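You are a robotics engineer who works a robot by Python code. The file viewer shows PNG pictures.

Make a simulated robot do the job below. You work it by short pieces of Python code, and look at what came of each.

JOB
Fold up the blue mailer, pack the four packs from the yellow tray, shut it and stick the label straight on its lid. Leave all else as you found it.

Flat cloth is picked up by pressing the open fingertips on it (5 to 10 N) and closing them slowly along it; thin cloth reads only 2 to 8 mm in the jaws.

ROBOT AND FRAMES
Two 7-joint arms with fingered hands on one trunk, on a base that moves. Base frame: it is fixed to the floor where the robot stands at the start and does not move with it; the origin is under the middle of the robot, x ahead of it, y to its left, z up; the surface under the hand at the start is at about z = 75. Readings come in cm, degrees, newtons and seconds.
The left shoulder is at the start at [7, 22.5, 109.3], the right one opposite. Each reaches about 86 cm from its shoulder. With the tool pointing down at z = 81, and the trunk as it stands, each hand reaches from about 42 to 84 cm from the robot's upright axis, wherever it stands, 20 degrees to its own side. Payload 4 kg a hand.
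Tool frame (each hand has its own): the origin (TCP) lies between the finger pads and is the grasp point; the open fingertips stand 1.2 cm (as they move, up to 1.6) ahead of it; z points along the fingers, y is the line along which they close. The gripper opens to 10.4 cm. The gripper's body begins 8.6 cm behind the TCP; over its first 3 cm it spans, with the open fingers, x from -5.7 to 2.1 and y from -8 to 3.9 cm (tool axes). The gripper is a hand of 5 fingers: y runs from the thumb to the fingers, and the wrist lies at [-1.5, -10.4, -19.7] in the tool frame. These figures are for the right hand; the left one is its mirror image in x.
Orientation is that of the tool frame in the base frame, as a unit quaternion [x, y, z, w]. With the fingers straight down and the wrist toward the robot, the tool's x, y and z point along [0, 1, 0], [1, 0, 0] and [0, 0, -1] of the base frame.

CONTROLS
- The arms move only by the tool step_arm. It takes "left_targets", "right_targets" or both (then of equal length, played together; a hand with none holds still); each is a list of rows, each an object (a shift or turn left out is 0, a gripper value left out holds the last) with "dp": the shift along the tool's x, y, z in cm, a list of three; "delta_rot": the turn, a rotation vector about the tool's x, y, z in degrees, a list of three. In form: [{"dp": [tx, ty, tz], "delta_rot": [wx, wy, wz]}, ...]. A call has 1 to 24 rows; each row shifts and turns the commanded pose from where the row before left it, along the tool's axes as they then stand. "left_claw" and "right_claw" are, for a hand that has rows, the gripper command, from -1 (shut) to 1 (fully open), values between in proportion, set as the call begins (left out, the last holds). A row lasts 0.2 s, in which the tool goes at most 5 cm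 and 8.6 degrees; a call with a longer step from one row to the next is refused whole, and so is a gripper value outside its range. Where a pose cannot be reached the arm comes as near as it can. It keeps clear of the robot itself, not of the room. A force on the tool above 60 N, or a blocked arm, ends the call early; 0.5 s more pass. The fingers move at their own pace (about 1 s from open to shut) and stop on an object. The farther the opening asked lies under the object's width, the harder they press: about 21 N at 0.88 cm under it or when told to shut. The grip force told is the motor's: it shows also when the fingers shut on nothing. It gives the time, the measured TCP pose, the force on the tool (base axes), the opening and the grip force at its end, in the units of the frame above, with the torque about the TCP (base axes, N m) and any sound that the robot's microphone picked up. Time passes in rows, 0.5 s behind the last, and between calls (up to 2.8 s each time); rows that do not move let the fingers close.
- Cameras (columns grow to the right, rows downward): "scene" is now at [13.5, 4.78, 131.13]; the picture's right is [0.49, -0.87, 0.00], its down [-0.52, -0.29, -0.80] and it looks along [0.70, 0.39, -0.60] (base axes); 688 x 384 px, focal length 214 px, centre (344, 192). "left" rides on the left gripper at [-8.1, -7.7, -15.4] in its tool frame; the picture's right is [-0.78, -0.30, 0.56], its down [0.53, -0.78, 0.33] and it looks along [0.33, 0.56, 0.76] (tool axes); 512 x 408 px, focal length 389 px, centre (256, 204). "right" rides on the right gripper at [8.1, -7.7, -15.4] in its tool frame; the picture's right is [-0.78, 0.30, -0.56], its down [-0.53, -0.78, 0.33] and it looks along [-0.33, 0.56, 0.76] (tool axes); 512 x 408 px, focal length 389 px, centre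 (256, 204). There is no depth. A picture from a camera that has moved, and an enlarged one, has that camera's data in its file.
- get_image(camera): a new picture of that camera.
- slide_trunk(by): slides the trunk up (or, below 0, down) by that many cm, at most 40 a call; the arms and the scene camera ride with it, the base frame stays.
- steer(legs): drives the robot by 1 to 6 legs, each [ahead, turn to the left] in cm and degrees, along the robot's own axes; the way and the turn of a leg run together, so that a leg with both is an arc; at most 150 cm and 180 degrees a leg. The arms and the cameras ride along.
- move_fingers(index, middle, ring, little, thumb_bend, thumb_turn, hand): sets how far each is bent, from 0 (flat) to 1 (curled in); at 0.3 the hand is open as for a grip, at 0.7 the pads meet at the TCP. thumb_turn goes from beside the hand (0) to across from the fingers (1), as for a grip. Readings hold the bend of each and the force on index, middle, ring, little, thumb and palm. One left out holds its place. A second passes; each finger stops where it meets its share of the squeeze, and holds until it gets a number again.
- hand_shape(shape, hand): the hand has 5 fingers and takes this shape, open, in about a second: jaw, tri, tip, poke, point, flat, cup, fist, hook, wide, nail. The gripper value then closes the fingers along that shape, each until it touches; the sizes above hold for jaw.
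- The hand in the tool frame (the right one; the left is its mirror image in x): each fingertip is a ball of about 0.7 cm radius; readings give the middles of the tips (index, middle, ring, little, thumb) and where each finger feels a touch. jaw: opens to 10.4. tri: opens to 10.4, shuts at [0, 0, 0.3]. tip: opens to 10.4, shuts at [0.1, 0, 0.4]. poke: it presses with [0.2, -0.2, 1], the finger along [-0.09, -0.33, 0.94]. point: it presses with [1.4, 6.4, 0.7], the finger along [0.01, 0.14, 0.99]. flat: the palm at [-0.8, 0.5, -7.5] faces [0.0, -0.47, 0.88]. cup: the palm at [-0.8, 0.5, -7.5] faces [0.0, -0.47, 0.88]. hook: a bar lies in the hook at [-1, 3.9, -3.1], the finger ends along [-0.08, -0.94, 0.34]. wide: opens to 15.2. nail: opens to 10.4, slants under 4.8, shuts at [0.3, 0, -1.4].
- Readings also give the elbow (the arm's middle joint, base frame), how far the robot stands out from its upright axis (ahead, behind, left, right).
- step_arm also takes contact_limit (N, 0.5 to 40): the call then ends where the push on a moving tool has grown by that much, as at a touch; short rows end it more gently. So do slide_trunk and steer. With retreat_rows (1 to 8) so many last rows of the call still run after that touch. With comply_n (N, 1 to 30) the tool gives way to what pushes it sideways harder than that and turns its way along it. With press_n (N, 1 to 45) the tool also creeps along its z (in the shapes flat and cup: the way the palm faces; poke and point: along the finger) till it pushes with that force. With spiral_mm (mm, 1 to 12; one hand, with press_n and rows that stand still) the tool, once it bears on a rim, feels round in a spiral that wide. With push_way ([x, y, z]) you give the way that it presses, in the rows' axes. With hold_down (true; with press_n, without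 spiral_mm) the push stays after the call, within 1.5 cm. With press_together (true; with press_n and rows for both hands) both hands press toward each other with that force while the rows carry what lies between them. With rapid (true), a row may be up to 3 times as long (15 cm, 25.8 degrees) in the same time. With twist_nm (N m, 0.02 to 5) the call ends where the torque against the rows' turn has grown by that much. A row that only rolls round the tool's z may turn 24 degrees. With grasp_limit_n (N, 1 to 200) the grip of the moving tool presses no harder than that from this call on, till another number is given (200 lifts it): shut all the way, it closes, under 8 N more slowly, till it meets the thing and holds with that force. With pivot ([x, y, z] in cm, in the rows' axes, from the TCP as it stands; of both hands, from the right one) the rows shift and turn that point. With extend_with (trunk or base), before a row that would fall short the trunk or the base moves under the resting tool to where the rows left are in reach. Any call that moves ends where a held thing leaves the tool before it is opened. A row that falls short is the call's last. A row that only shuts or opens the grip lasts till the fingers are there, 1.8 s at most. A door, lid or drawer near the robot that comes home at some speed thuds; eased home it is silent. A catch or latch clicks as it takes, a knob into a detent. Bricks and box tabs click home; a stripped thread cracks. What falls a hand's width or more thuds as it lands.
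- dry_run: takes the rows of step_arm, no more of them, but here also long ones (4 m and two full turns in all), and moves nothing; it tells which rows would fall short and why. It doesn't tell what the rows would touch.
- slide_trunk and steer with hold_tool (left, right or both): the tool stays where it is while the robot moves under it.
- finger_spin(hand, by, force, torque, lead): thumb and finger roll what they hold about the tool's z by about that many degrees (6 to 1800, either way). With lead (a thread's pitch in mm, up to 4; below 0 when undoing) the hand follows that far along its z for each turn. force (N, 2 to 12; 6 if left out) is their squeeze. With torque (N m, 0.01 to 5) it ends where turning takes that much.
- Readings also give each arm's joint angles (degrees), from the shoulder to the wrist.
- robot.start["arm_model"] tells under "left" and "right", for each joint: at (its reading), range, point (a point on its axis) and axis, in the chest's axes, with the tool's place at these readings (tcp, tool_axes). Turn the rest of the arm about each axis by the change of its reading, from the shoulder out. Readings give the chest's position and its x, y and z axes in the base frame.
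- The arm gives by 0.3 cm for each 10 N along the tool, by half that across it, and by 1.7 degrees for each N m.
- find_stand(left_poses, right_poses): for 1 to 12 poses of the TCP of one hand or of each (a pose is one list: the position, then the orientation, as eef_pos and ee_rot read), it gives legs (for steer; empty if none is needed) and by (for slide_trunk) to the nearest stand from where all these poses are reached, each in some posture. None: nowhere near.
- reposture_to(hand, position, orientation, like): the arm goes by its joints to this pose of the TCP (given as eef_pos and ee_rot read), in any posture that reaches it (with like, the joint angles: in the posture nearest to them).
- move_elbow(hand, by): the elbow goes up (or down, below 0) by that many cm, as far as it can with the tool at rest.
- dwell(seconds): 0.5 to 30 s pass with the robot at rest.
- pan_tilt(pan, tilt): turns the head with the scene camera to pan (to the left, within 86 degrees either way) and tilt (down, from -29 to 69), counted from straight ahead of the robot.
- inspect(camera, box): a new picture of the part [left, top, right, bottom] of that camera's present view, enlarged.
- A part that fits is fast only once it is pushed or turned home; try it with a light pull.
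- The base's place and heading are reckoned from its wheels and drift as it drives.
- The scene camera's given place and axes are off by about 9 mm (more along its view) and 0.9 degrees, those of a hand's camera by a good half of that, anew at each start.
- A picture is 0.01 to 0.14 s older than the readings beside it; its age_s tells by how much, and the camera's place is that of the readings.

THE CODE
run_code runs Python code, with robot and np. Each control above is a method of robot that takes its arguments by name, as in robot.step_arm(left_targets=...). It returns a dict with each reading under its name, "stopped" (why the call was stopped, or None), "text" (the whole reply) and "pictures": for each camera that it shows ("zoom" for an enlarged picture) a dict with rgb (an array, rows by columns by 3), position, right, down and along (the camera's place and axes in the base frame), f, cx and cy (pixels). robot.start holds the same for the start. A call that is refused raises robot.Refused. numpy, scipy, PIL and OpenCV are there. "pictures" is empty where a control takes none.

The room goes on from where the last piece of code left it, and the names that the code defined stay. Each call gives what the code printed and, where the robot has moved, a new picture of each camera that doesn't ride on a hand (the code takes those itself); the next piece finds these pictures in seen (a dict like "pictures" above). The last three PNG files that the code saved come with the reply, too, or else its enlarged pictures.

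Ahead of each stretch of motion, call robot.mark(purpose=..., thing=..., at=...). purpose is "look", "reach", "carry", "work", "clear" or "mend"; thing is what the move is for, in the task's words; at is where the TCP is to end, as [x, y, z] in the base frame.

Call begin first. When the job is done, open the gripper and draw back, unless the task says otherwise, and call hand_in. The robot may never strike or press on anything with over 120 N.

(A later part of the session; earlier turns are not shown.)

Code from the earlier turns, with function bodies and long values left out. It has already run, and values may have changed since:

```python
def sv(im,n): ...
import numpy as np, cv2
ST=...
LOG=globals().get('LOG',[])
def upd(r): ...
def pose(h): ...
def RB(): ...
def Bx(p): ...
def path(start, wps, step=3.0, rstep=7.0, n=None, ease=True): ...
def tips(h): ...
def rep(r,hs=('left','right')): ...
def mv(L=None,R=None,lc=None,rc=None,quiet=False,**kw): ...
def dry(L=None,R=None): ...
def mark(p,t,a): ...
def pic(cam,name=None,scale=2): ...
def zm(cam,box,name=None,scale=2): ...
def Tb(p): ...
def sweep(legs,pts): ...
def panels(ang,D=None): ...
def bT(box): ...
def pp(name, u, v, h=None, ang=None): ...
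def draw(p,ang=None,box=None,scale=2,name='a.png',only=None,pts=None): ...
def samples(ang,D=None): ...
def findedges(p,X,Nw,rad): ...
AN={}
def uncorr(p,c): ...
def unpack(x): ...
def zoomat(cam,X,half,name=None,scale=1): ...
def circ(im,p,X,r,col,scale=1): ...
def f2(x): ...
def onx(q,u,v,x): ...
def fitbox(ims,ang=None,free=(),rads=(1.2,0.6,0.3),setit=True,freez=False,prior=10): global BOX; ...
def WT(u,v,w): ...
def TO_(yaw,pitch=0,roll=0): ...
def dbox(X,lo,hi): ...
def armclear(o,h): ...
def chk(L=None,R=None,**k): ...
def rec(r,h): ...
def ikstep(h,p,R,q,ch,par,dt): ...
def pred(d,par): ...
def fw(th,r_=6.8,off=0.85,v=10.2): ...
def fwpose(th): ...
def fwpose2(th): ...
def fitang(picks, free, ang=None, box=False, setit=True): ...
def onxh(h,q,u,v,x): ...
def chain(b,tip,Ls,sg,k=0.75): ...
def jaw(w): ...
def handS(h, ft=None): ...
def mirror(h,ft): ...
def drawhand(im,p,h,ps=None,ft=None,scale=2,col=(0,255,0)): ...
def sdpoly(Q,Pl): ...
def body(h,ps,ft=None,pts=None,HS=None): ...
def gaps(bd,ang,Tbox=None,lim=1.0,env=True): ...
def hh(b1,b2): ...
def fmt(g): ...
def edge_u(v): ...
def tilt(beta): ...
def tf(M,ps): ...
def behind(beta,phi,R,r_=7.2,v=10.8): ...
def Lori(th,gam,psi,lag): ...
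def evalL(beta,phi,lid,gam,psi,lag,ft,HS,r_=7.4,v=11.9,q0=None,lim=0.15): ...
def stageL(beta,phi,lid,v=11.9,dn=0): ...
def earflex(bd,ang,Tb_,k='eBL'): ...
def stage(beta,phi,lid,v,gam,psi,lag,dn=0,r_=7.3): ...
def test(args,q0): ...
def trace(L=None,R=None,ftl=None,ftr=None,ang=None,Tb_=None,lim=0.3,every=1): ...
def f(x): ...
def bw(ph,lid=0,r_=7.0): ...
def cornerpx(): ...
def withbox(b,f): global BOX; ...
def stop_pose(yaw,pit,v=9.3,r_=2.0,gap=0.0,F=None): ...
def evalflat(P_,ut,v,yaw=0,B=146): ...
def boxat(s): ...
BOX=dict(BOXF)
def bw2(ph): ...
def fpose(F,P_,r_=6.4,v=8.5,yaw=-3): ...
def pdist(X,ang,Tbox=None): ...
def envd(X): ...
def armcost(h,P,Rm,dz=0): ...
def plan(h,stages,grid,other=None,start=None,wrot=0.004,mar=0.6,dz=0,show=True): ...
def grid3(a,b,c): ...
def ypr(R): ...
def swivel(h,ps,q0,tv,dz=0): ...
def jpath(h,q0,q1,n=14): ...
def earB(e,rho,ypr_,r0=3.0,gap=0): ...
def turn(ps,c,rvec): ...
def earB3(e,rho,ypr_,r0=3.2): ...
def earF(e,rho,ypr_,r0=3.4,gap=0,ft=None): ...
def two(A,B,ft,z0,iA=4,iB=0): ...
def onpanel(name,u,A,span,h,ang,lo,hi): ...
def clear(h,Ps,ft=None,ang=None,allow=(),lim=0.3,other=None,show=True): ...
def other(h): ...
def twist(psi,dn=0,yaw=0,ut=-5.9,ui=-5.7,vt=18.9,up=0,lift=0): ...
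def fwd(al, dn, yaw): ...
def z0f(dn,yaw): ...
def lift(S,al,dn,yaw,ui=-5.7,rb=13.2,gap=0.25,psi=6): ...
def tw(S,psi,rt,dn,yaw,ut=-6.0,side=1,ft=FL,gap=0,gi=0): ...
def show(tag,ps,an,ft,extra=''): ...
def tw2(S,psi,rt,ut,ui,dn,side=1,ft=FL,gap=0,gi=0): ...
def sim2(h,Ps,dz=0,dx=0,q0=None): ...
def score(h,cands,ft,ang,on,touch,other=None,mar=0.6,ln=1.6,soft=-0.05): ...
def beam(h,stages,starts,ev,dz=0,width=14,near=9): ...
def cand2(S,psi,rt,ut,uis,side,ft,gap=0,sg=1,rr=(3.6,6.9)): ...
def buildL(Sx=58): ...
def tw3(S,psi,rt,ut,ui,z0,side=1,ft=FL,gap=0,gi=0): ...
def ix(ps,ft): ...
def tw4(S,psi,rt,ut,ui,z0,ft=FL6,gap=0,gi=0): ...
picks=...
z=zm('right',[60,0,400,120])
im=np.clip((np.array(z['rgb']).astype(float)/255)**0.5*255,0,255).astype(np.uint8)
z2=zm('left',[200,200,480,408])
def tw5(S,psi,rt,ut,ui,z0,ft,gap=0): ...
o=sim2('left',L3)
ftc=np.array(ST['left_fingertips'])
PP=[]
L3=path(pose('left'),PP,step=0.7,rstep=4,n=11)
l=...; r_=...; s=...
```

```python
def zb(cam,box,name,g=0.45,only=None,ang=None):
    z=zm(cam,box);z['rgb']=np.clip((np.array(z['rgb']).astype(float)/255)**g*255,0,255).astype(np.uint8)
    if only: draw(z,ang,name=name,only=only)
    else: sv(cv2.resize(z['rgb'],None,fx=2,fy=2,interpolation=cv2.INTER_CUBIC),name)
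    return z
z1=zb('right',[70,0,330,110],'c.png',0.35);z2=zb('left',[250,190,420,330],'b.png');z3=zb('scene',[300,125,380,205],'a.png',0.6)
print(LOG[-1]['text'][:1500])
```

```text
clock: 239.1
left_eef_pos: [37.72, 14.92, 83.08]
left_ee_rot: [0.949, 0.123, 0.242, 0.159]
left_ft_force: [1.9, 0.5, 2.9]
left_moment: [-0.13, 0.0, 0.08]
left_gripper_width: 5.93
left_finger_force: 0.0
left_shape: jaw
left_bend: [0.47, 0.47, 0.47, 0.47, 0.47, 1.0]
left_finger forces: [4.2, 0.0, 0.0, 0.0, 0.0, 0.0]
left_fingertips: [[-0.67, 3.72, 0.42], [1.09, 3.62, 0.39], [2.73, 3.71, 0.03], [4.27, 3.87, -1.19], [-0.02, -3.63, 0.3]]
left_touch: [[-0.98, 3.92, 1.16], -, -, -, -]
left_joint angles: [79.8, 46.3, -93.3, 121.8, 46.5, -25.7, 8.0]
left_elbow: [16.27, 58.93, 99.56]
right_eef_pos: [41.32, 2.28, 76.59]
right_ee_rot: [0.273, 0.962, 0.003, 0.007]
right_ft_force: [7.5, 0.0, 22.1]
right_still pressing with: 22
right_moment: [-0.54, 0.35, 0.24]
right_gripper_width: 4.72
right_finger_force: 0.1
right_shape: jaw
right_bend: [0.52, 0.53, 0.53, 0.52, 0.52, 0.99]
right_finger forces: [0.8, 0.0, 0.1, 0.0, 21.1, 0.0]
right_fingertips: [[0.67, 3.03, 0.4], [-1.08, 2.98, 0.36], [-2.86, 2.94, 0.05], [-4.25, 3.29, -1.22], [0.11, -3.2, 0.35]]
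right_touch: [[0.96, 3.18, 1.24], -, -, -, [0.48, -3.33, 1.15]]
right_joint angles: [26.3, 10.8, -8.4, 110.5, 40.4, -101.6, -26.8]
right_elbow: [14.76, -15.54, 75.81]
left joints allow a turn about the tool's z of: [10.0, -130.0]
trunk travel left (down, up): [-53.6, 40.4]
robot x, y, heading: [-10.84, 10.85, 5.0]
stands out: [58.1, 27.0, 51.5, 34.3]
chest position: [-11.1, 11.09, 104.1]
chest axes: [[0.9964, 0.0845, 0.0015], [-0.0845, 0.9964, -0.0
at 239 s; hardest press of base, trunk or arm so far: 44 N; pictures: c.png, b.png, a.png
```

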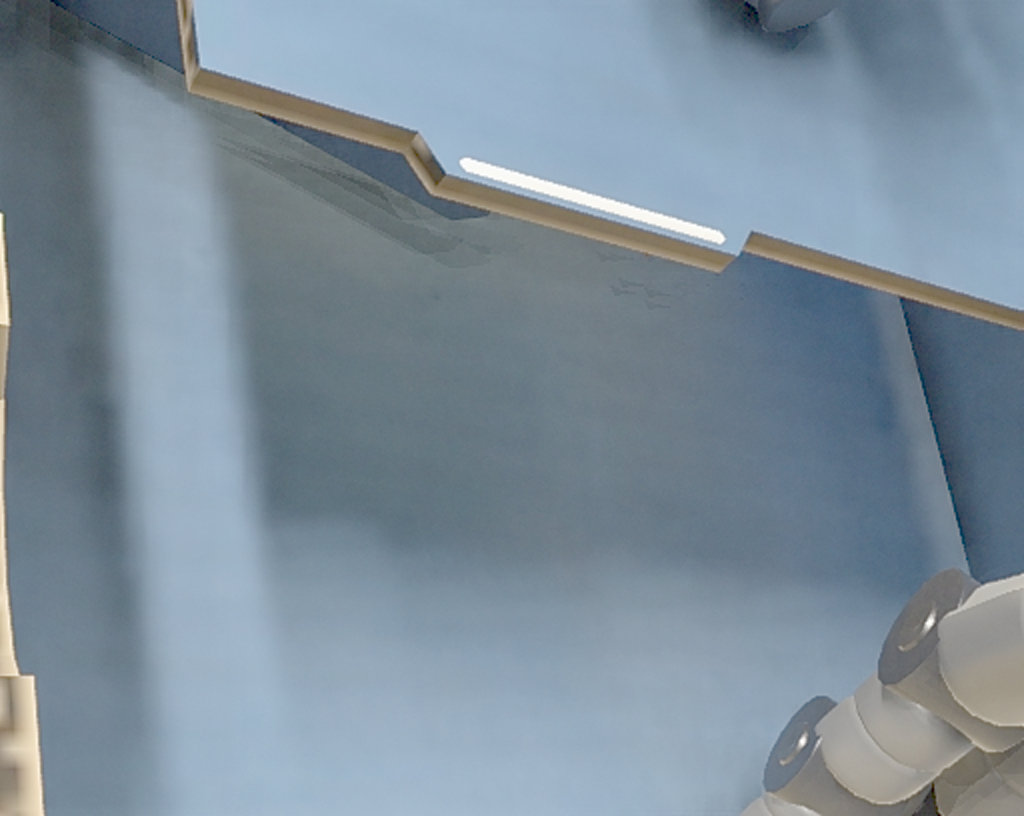

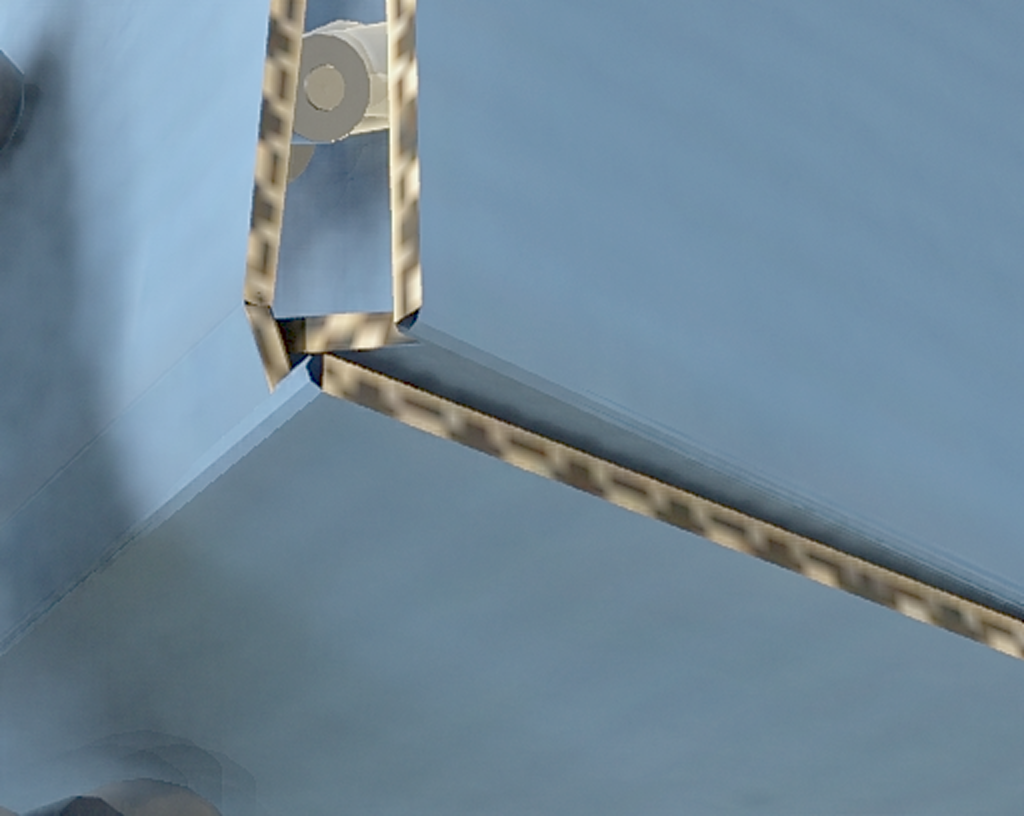

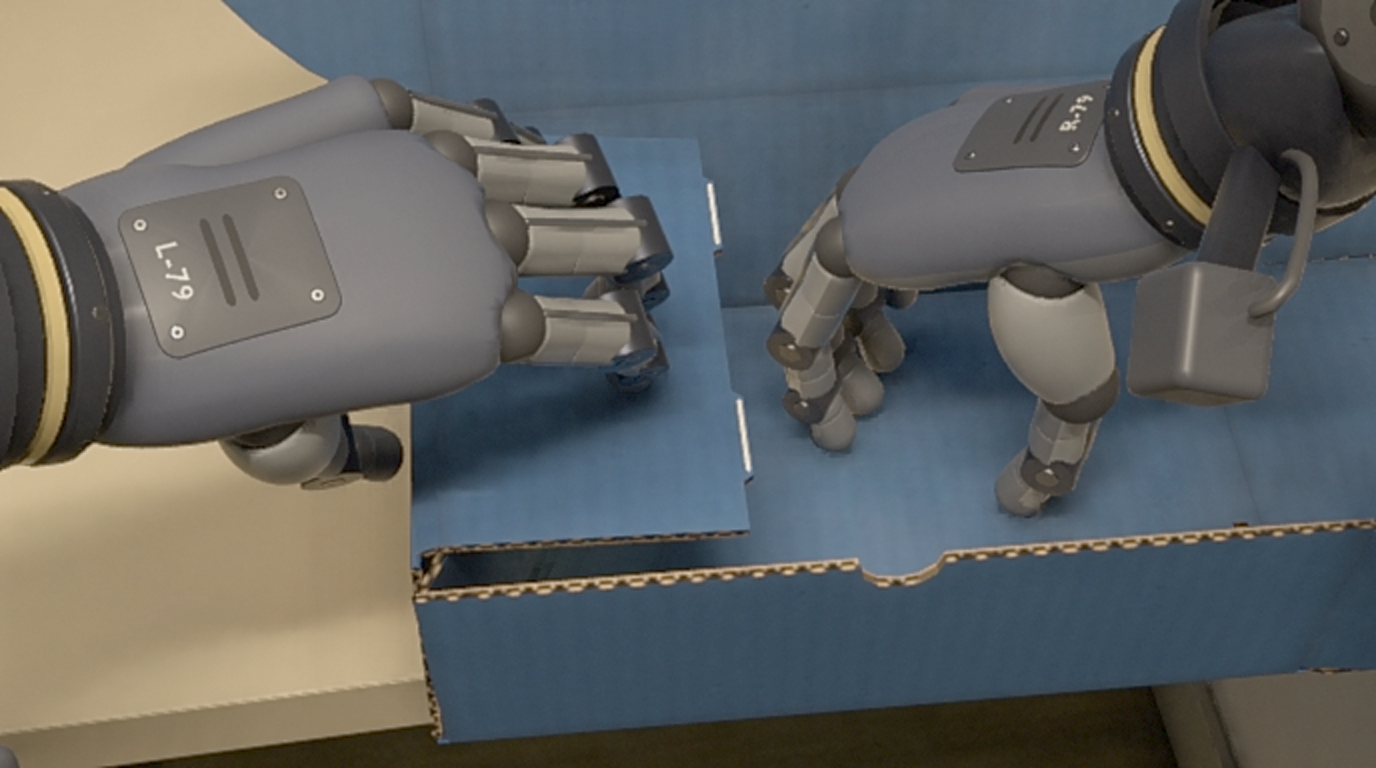

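```python
p0=pose('left');print(Bx(tips('left'))[[0,4]])
def sh(ps,du=0,dv=0,dw=0): return (ps[0]+RB().apply([du,dv,dw]),ps[1])
w1=sh(p0,0,0.75,-0.05)
L1=path(p0,[w1],n=5)
mark('work','blue mailer: roll the left inner wall down',w1[0])
r=mv(L1,keep='l')
print(Bx(tips('left'))[[0,4]])
z1=zb('right',[70,0,330,110],'c.png',0.35);z2=zb('left',[250,190,420,330],'b.png');z3=zb('scene',[300,125,380,205],'a.png',0.6)
```

```text
[[-2.88  6.34  8.91]
 [-3.19 13.35  6.62]]
clock: 240.7 | left_touch: [[-0.92, 4.05, 1.19], -, -, -, -] | right_still pressing with: 22 | right_touch: [[0.98, 3.04, 1.2], -, -, -, [0.22, -3.3, 1.07]] | left joints allow a turn about the tool's z of: [10.0, -130.0] | hardest press of base, trunk or arm so far: 44 N | stops so far: 1  
  left box [-2.92 10.74  8.35] F [-1.2 -2.5  5. ] M [-0.19, -0.04, -0.02] w 5.98 ff [5.2, 0.1, 0.1, 0.0, 0.1, 0.0] elb [15.5, 58.89, 99.76] q [80.3, 47.5, -94.0, 122.1, 47.6, -24.5, 6.8]
[[-2.88  6.95  9.1 ]
 [-3.18 14.02  6.79]]
at 241 s; hardest press of base, trunk or arm so far: 44 N; pictures: scene, c.png, b.png, a.png
```

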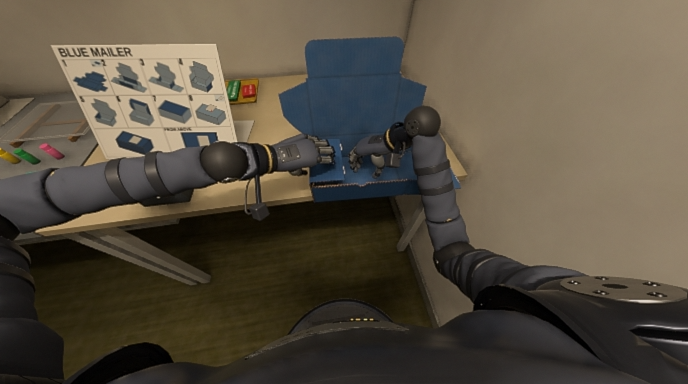

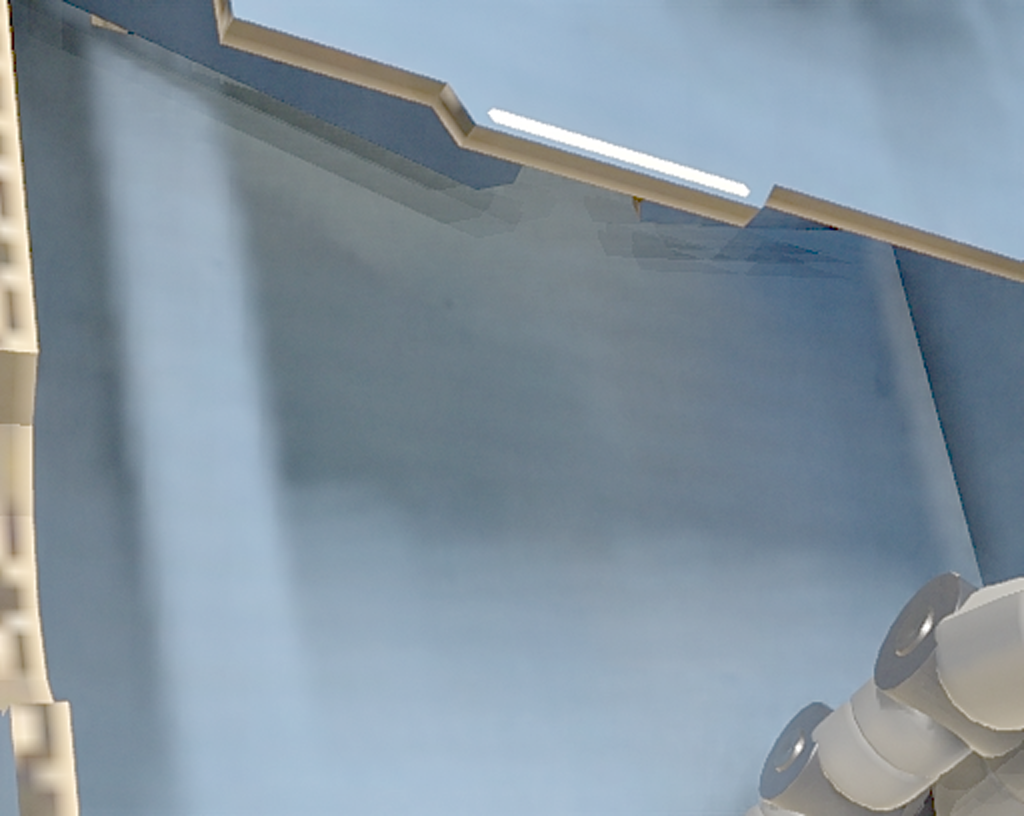

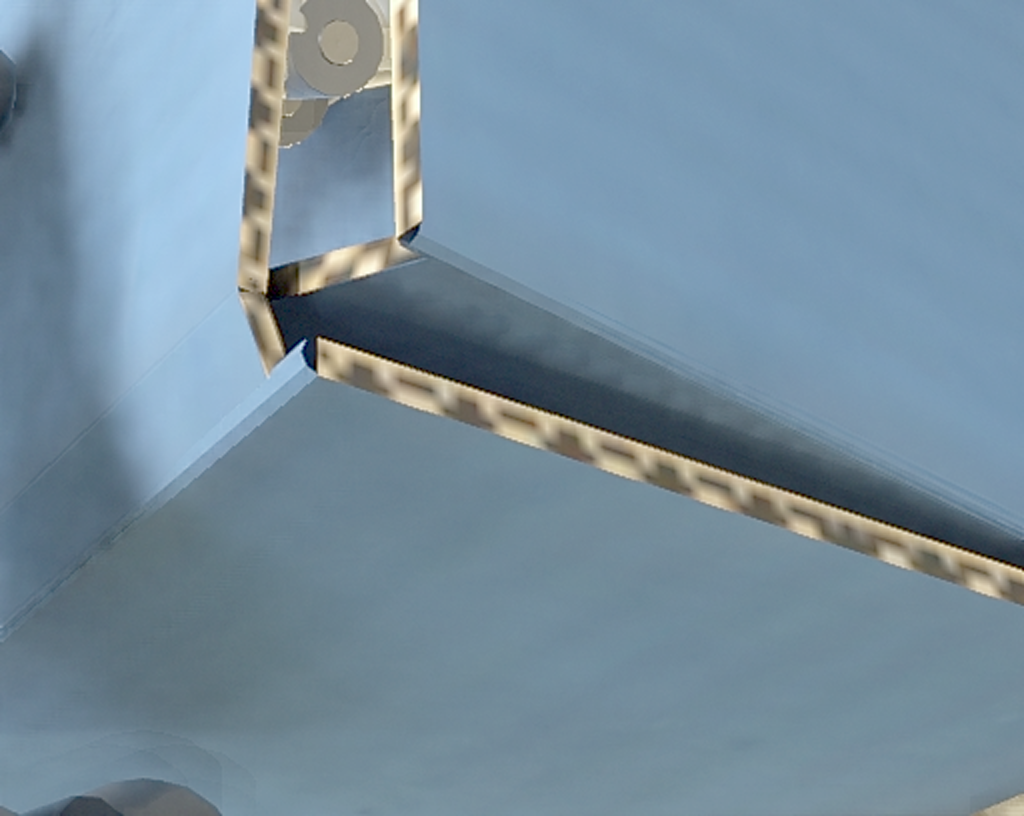

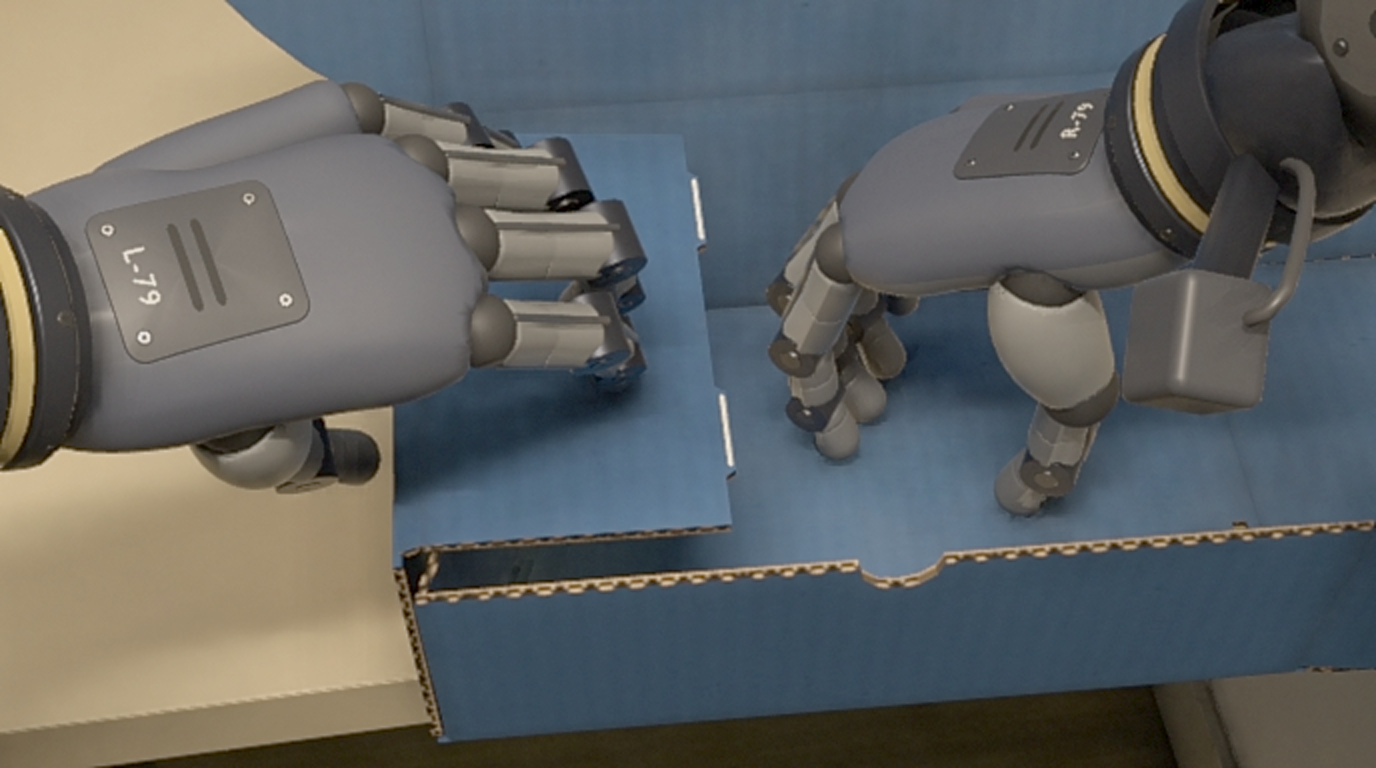

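```python
ftc=np.array(ST['left_fingertips']);spn=np.linalg.norm(ftc[0]-ftc[4])
def byang(vt,wt,al,ut=-3.2,du_=0.3,z0=z0f(61,-2)):
    A=np.array([ut,vt,wt]);k=np.sqrt(spn**2-du_**2);return two(A,A+[du_,-k*np.cos(np.radians(al)),k*np.sin(np.radians(al))],ftc,z0)
w1=byang(13.85,7.2,33);show('up',w1,dict(AN,SL=88,spL=55,inL=17),ftc)
L1=path(pose('left'),[w1],n=6)
mark('mend','blue mailer: free the left ears under the inner wall',w1[0])
if dry(L1):
    r=mv(L1)
    print(Bx(tips('left'))[[0,4]])
    z1=zb('right',[70,0,330,110],'c.png',0.35);z2=zb('left',[230,200,420,350],'b.png');z3=zb('scene',[300,125,380,205],'a.png',0.6)
```

```text
up th [-3.2 13.9  7.2] ix [-2.9  7.6 11.3] [-83.  36.  30.]  SL/thumb:0.2 inL/index:0.0 7.1
dry: every row is in reach
clock: 242.4 | left_touch: [[-0.96, 4.01, 1.2], -, -, -, [-0.24, -3.09, 0.64]] | right_still pressing with: 22 | right_touch: [[1.05, 2.98, 1.14], -, -, -, [0.17, -3.27, 1.12]] | left joints allow a turn about the tool's z of: [180.0, -100.0] | hardest press of base, trunk or arm so far: 44 N | stops so far: 1  
  left box [-3.   11.4   9.43] F [-0.5  0.4 -0.3] M [0.01, 0.0, 0.0] w 6.0 ff [0.3, 0.1, 0.1, 0.0, 0.4, 0.1] elb [10.97, 60.43, 93.94] q [60.9, 52.5, -79.4, 123.5, 30.6, -14.1, 14.5]
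[[-2.79  7.98 11.  ]
 [-3.2  14.3   7.  ]]
at 242 s; hardest press of base, trunk or arm so far: 44 N; pictures: scene, c.png, b.png, a.png
```

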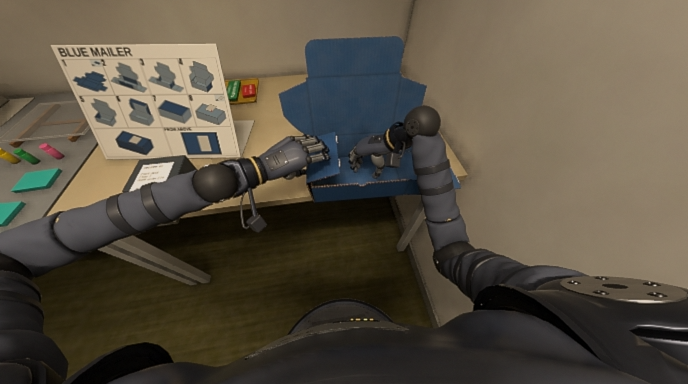

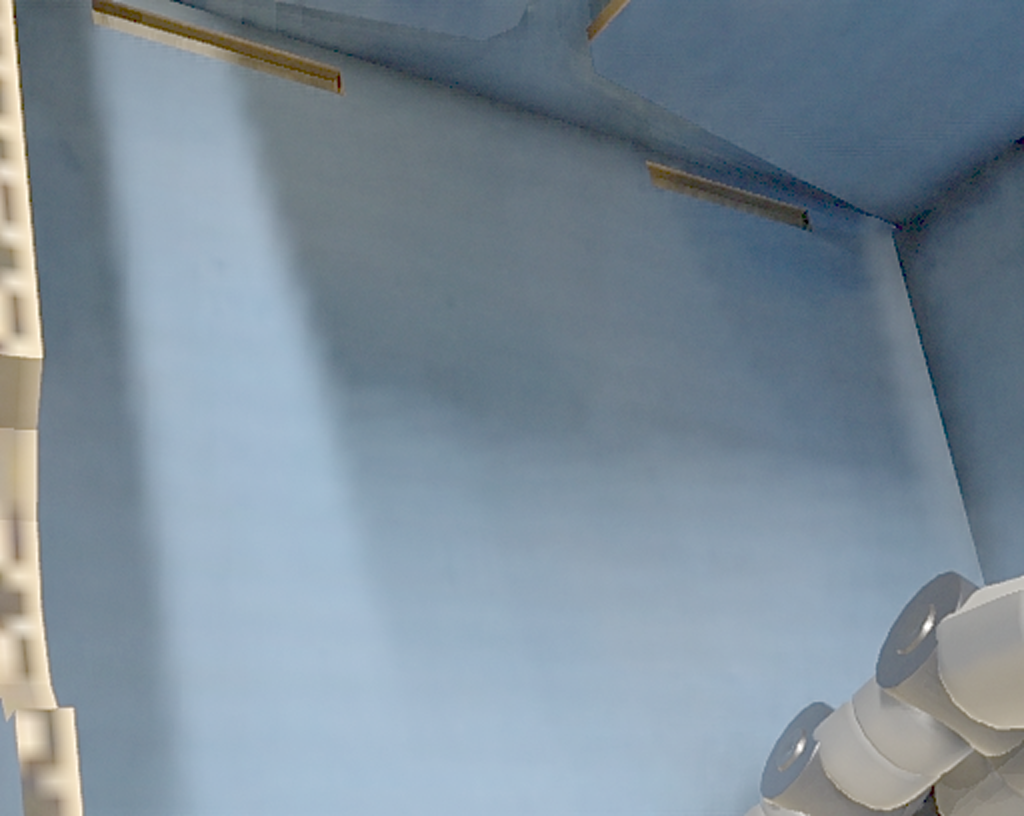

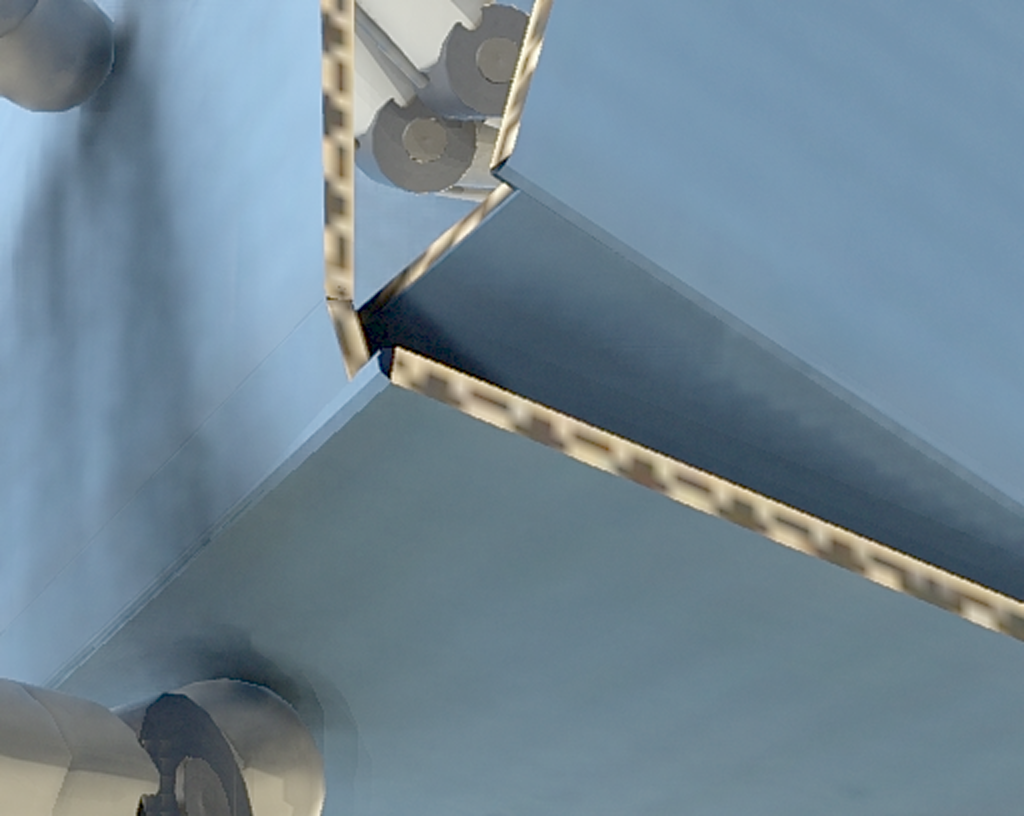

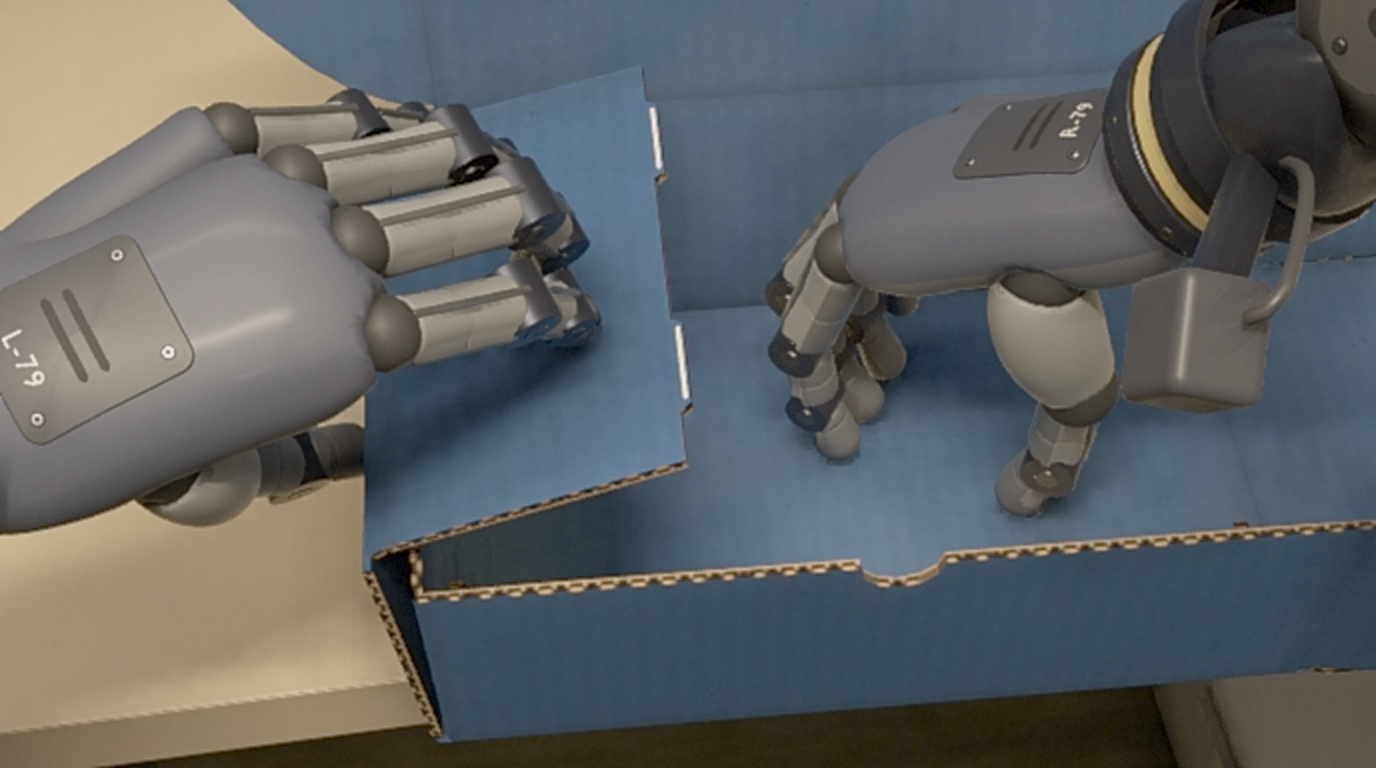

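```python
AN.update(SL=84,spL=55,inL=20,eFL=87,eBL=86,B=81)
picks=[(z3,368,572,'SL',-8.25,20.81),(z3,438,738,'SL',-8.25,12.55),(z3,686,466,'inL',-7.53,29.32),(z3,642,68,'inL',7.53,29.32),(z3,422,599,'F',-16.22,12.34),(z3,900,580,'F',-15.2,0),
(z1,219,47,'base',-4.31,11.955),(z1,729,195,'base',4.31,11.955),(z1,895,227,'base',8.2,12.4),(z2,398,366,'SL',-8.25,20.81),(z2,500,168,'F',-16.22,12.34),(z1,592,40,'eBL',8.65,19.91),(z1,524,10,'eFL',-8.65,19.91),(z3,900,84,'lid',16.55,-1.5)]
fitang(picks[:-1],['SL','inL','F','B','eFL'],box=True);print(BOX,AN)
T=Bx(tips('left'));print(T[[0,4]])
S=np.radians(AN['SL']);print('thumb offset',(T[4,1]-12.55)*np.sin(S)-(T[4,2]-0.08)*np.cos(S))
s=zm('scene',[260,120,420,240]);draw(s,name='a.png');draw(z1,name='c.png');draw(z2,name='b.png');
```

```text
{'SL': np.float64(83.8), 'inL': np.float64(28.3), 'F': np.float64(81.9), 'B': np.float64(82.7), 'eFL': np.float64(88.3)} shift [ 0.02  0.05 -0.07] res cm [ 0.06 -0.18  0.11  0.04  0.05 -0.1  -0.08  0.09 -0.15  0.07 -0.04  0.03  0.15  0.11  0.11  0.07  0.06 -0.   -0.09  0.04  0.24  0.12 -0.08 -0.08 -0.35  0.09]
{'c': array([41.16,  5.05, 74.89]), 'yaw': np.float64(2.7985026743737054)} {'F': np.float64(81.87288056487365), 'B': np.float64(82.70756094394939), 'lid': np.float64(-1.6257616118539169), 'eFL': np.float64(88.30304873094587), 'eBL': 86, 'dL': np.float64(-0.7371828486843043), 'eBR': np.float64(-4.936255261850186), 'eFR': np.float64(-5.879486460969464), 'SL': np.float64(83.80193524061097), 'spL': 55, 'inL': np.float64(28.30749361962054)}
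[[-2.83  7.93 11.  ]
 [-3.25 14.25  7.  ]]
thumb offset 0.9443895987476646
at 242 s; hardest press of base, trunk or arm so far: 44 N; pictures: a.png, c.png, b.png
```

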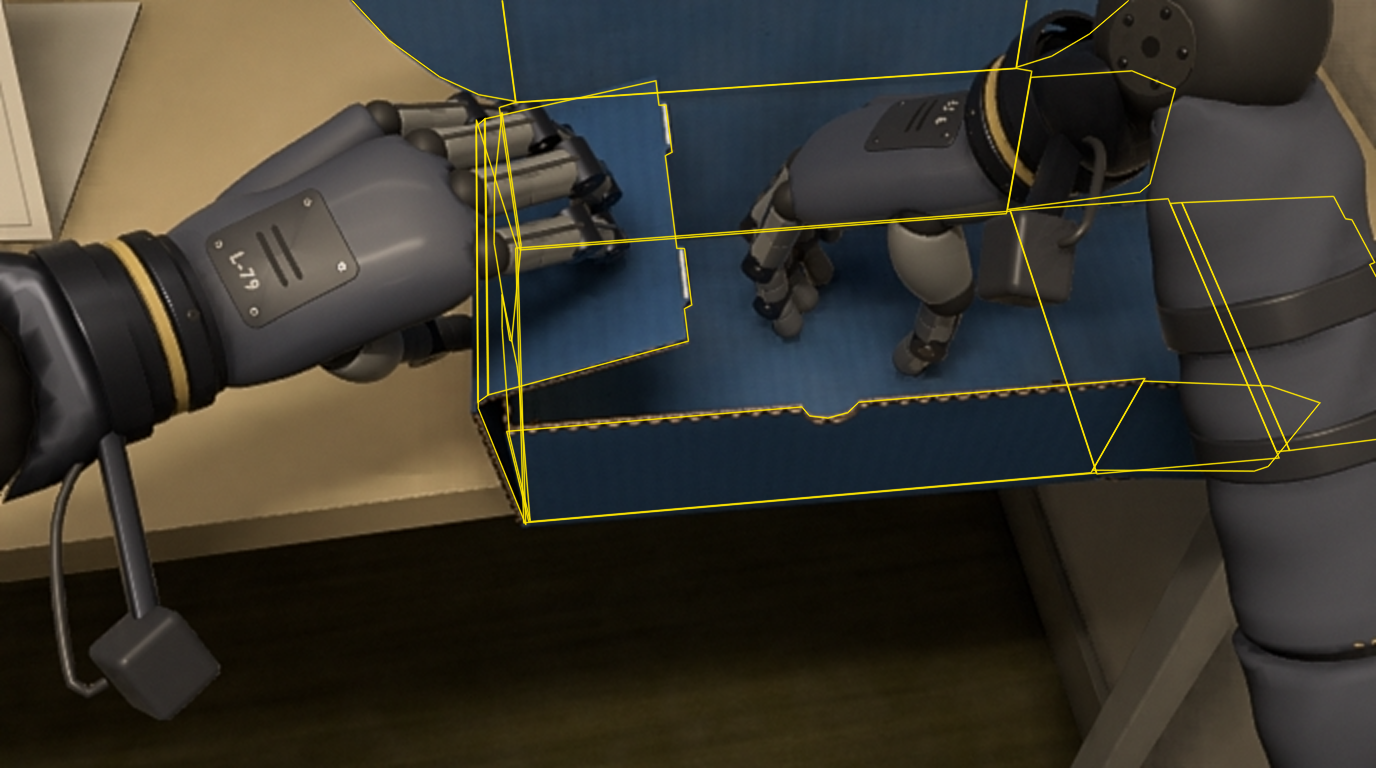

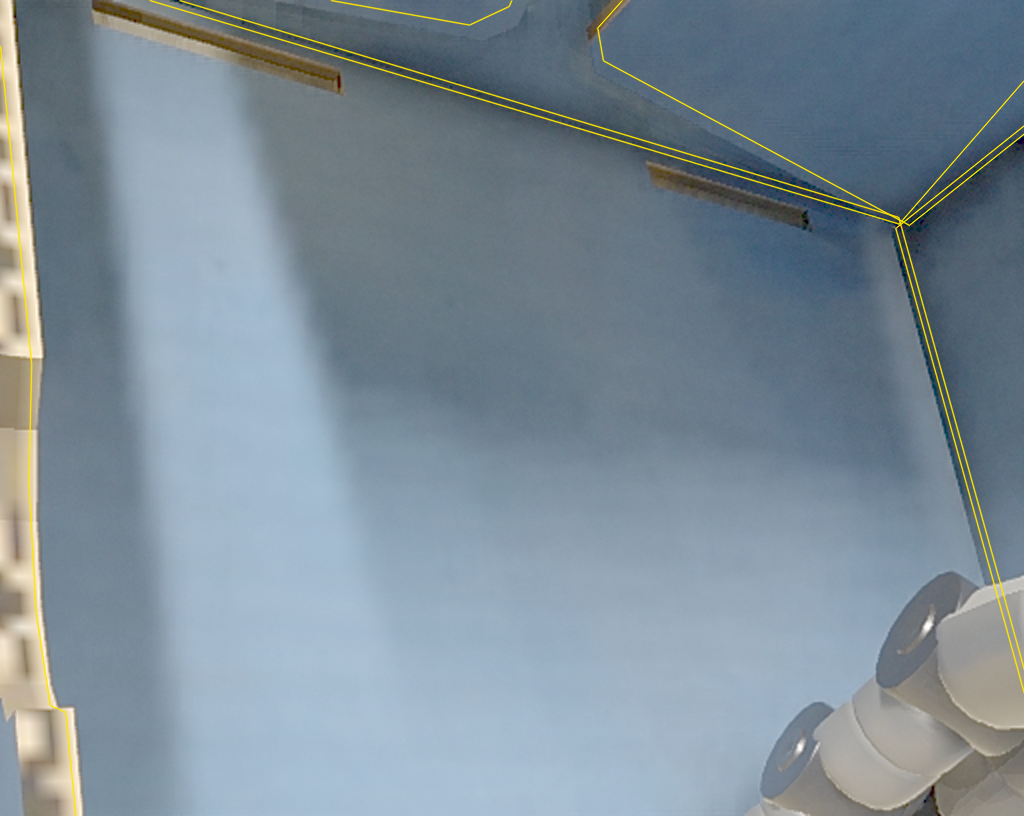

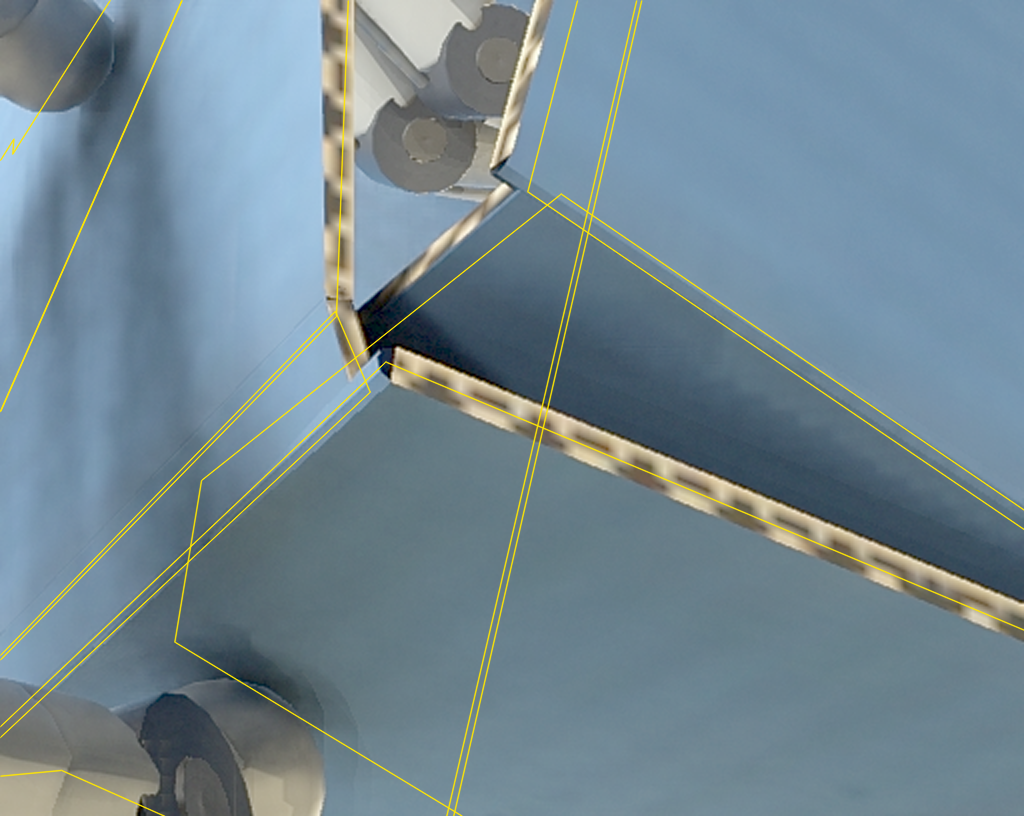

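```python
mark('work','blue mailer: roll the left inner wall down',pose('left')[0]-[0,0,4])
r=upd(robot.move_fingers(hand='left',index=0.45,middle=0.45,ring=0.45,little=0.45,thumb_bend=0.525));rep(r,['left'])
ftc=np.array(ST['left_fingertips']);spn=np.linalg.norm(ftc[0]-ftc[4]);T=Bx(tips('left'));print(ftc,T[[0,4]],spn)
z2=zb('left',[230,200,420,350],'b.png');z3=zb('scene',[300,125,380,205],'a.png',0.6)
```

```text
clock: 243.7 | left_mean force: [-0.18, 1.48, -0.11] | left_touch: [[-0.97, 4.14, 1.2], -, -, -, -] | right_mean force: [0.35, -1.57, 22.8] | right_still pressing with: 22 | right_touch: [[1.06, 2.99, 1.25], -, -, -, [0.2, -3.33, 1.24]] | hardest press of base, trunk or arm so far: 44 N | stops so far: 1  
  left box [-2.96 11.21  9.51] F [ 0.3 -0.8 -0.6] M [0.02, 0.01, -0.01] w 5.93 ff [0.5, 0.1, 0.0, 0.0, 0.0, 0.0] elb [11.28, 60.56, 94.0] q [61.1, 52.4, -79.5, 123.3, 30.8, -14.1, 14.4]
[[-0.61  3.84  0.48]
 [ 1.14  3.9   0.32]
 [ 2.69  3.96  0.06]
 [ 4.36  4.18 -1.18]
 [-0.02 -3.53  0.24]] [[-2.81  7.66 11.17]
 [-3.21 13.93  7.27]] 7.397472541348159
at 244 s; hardest press of base, trunk or arm so far: 44 N; pictures: scene, b.png, a.png
```

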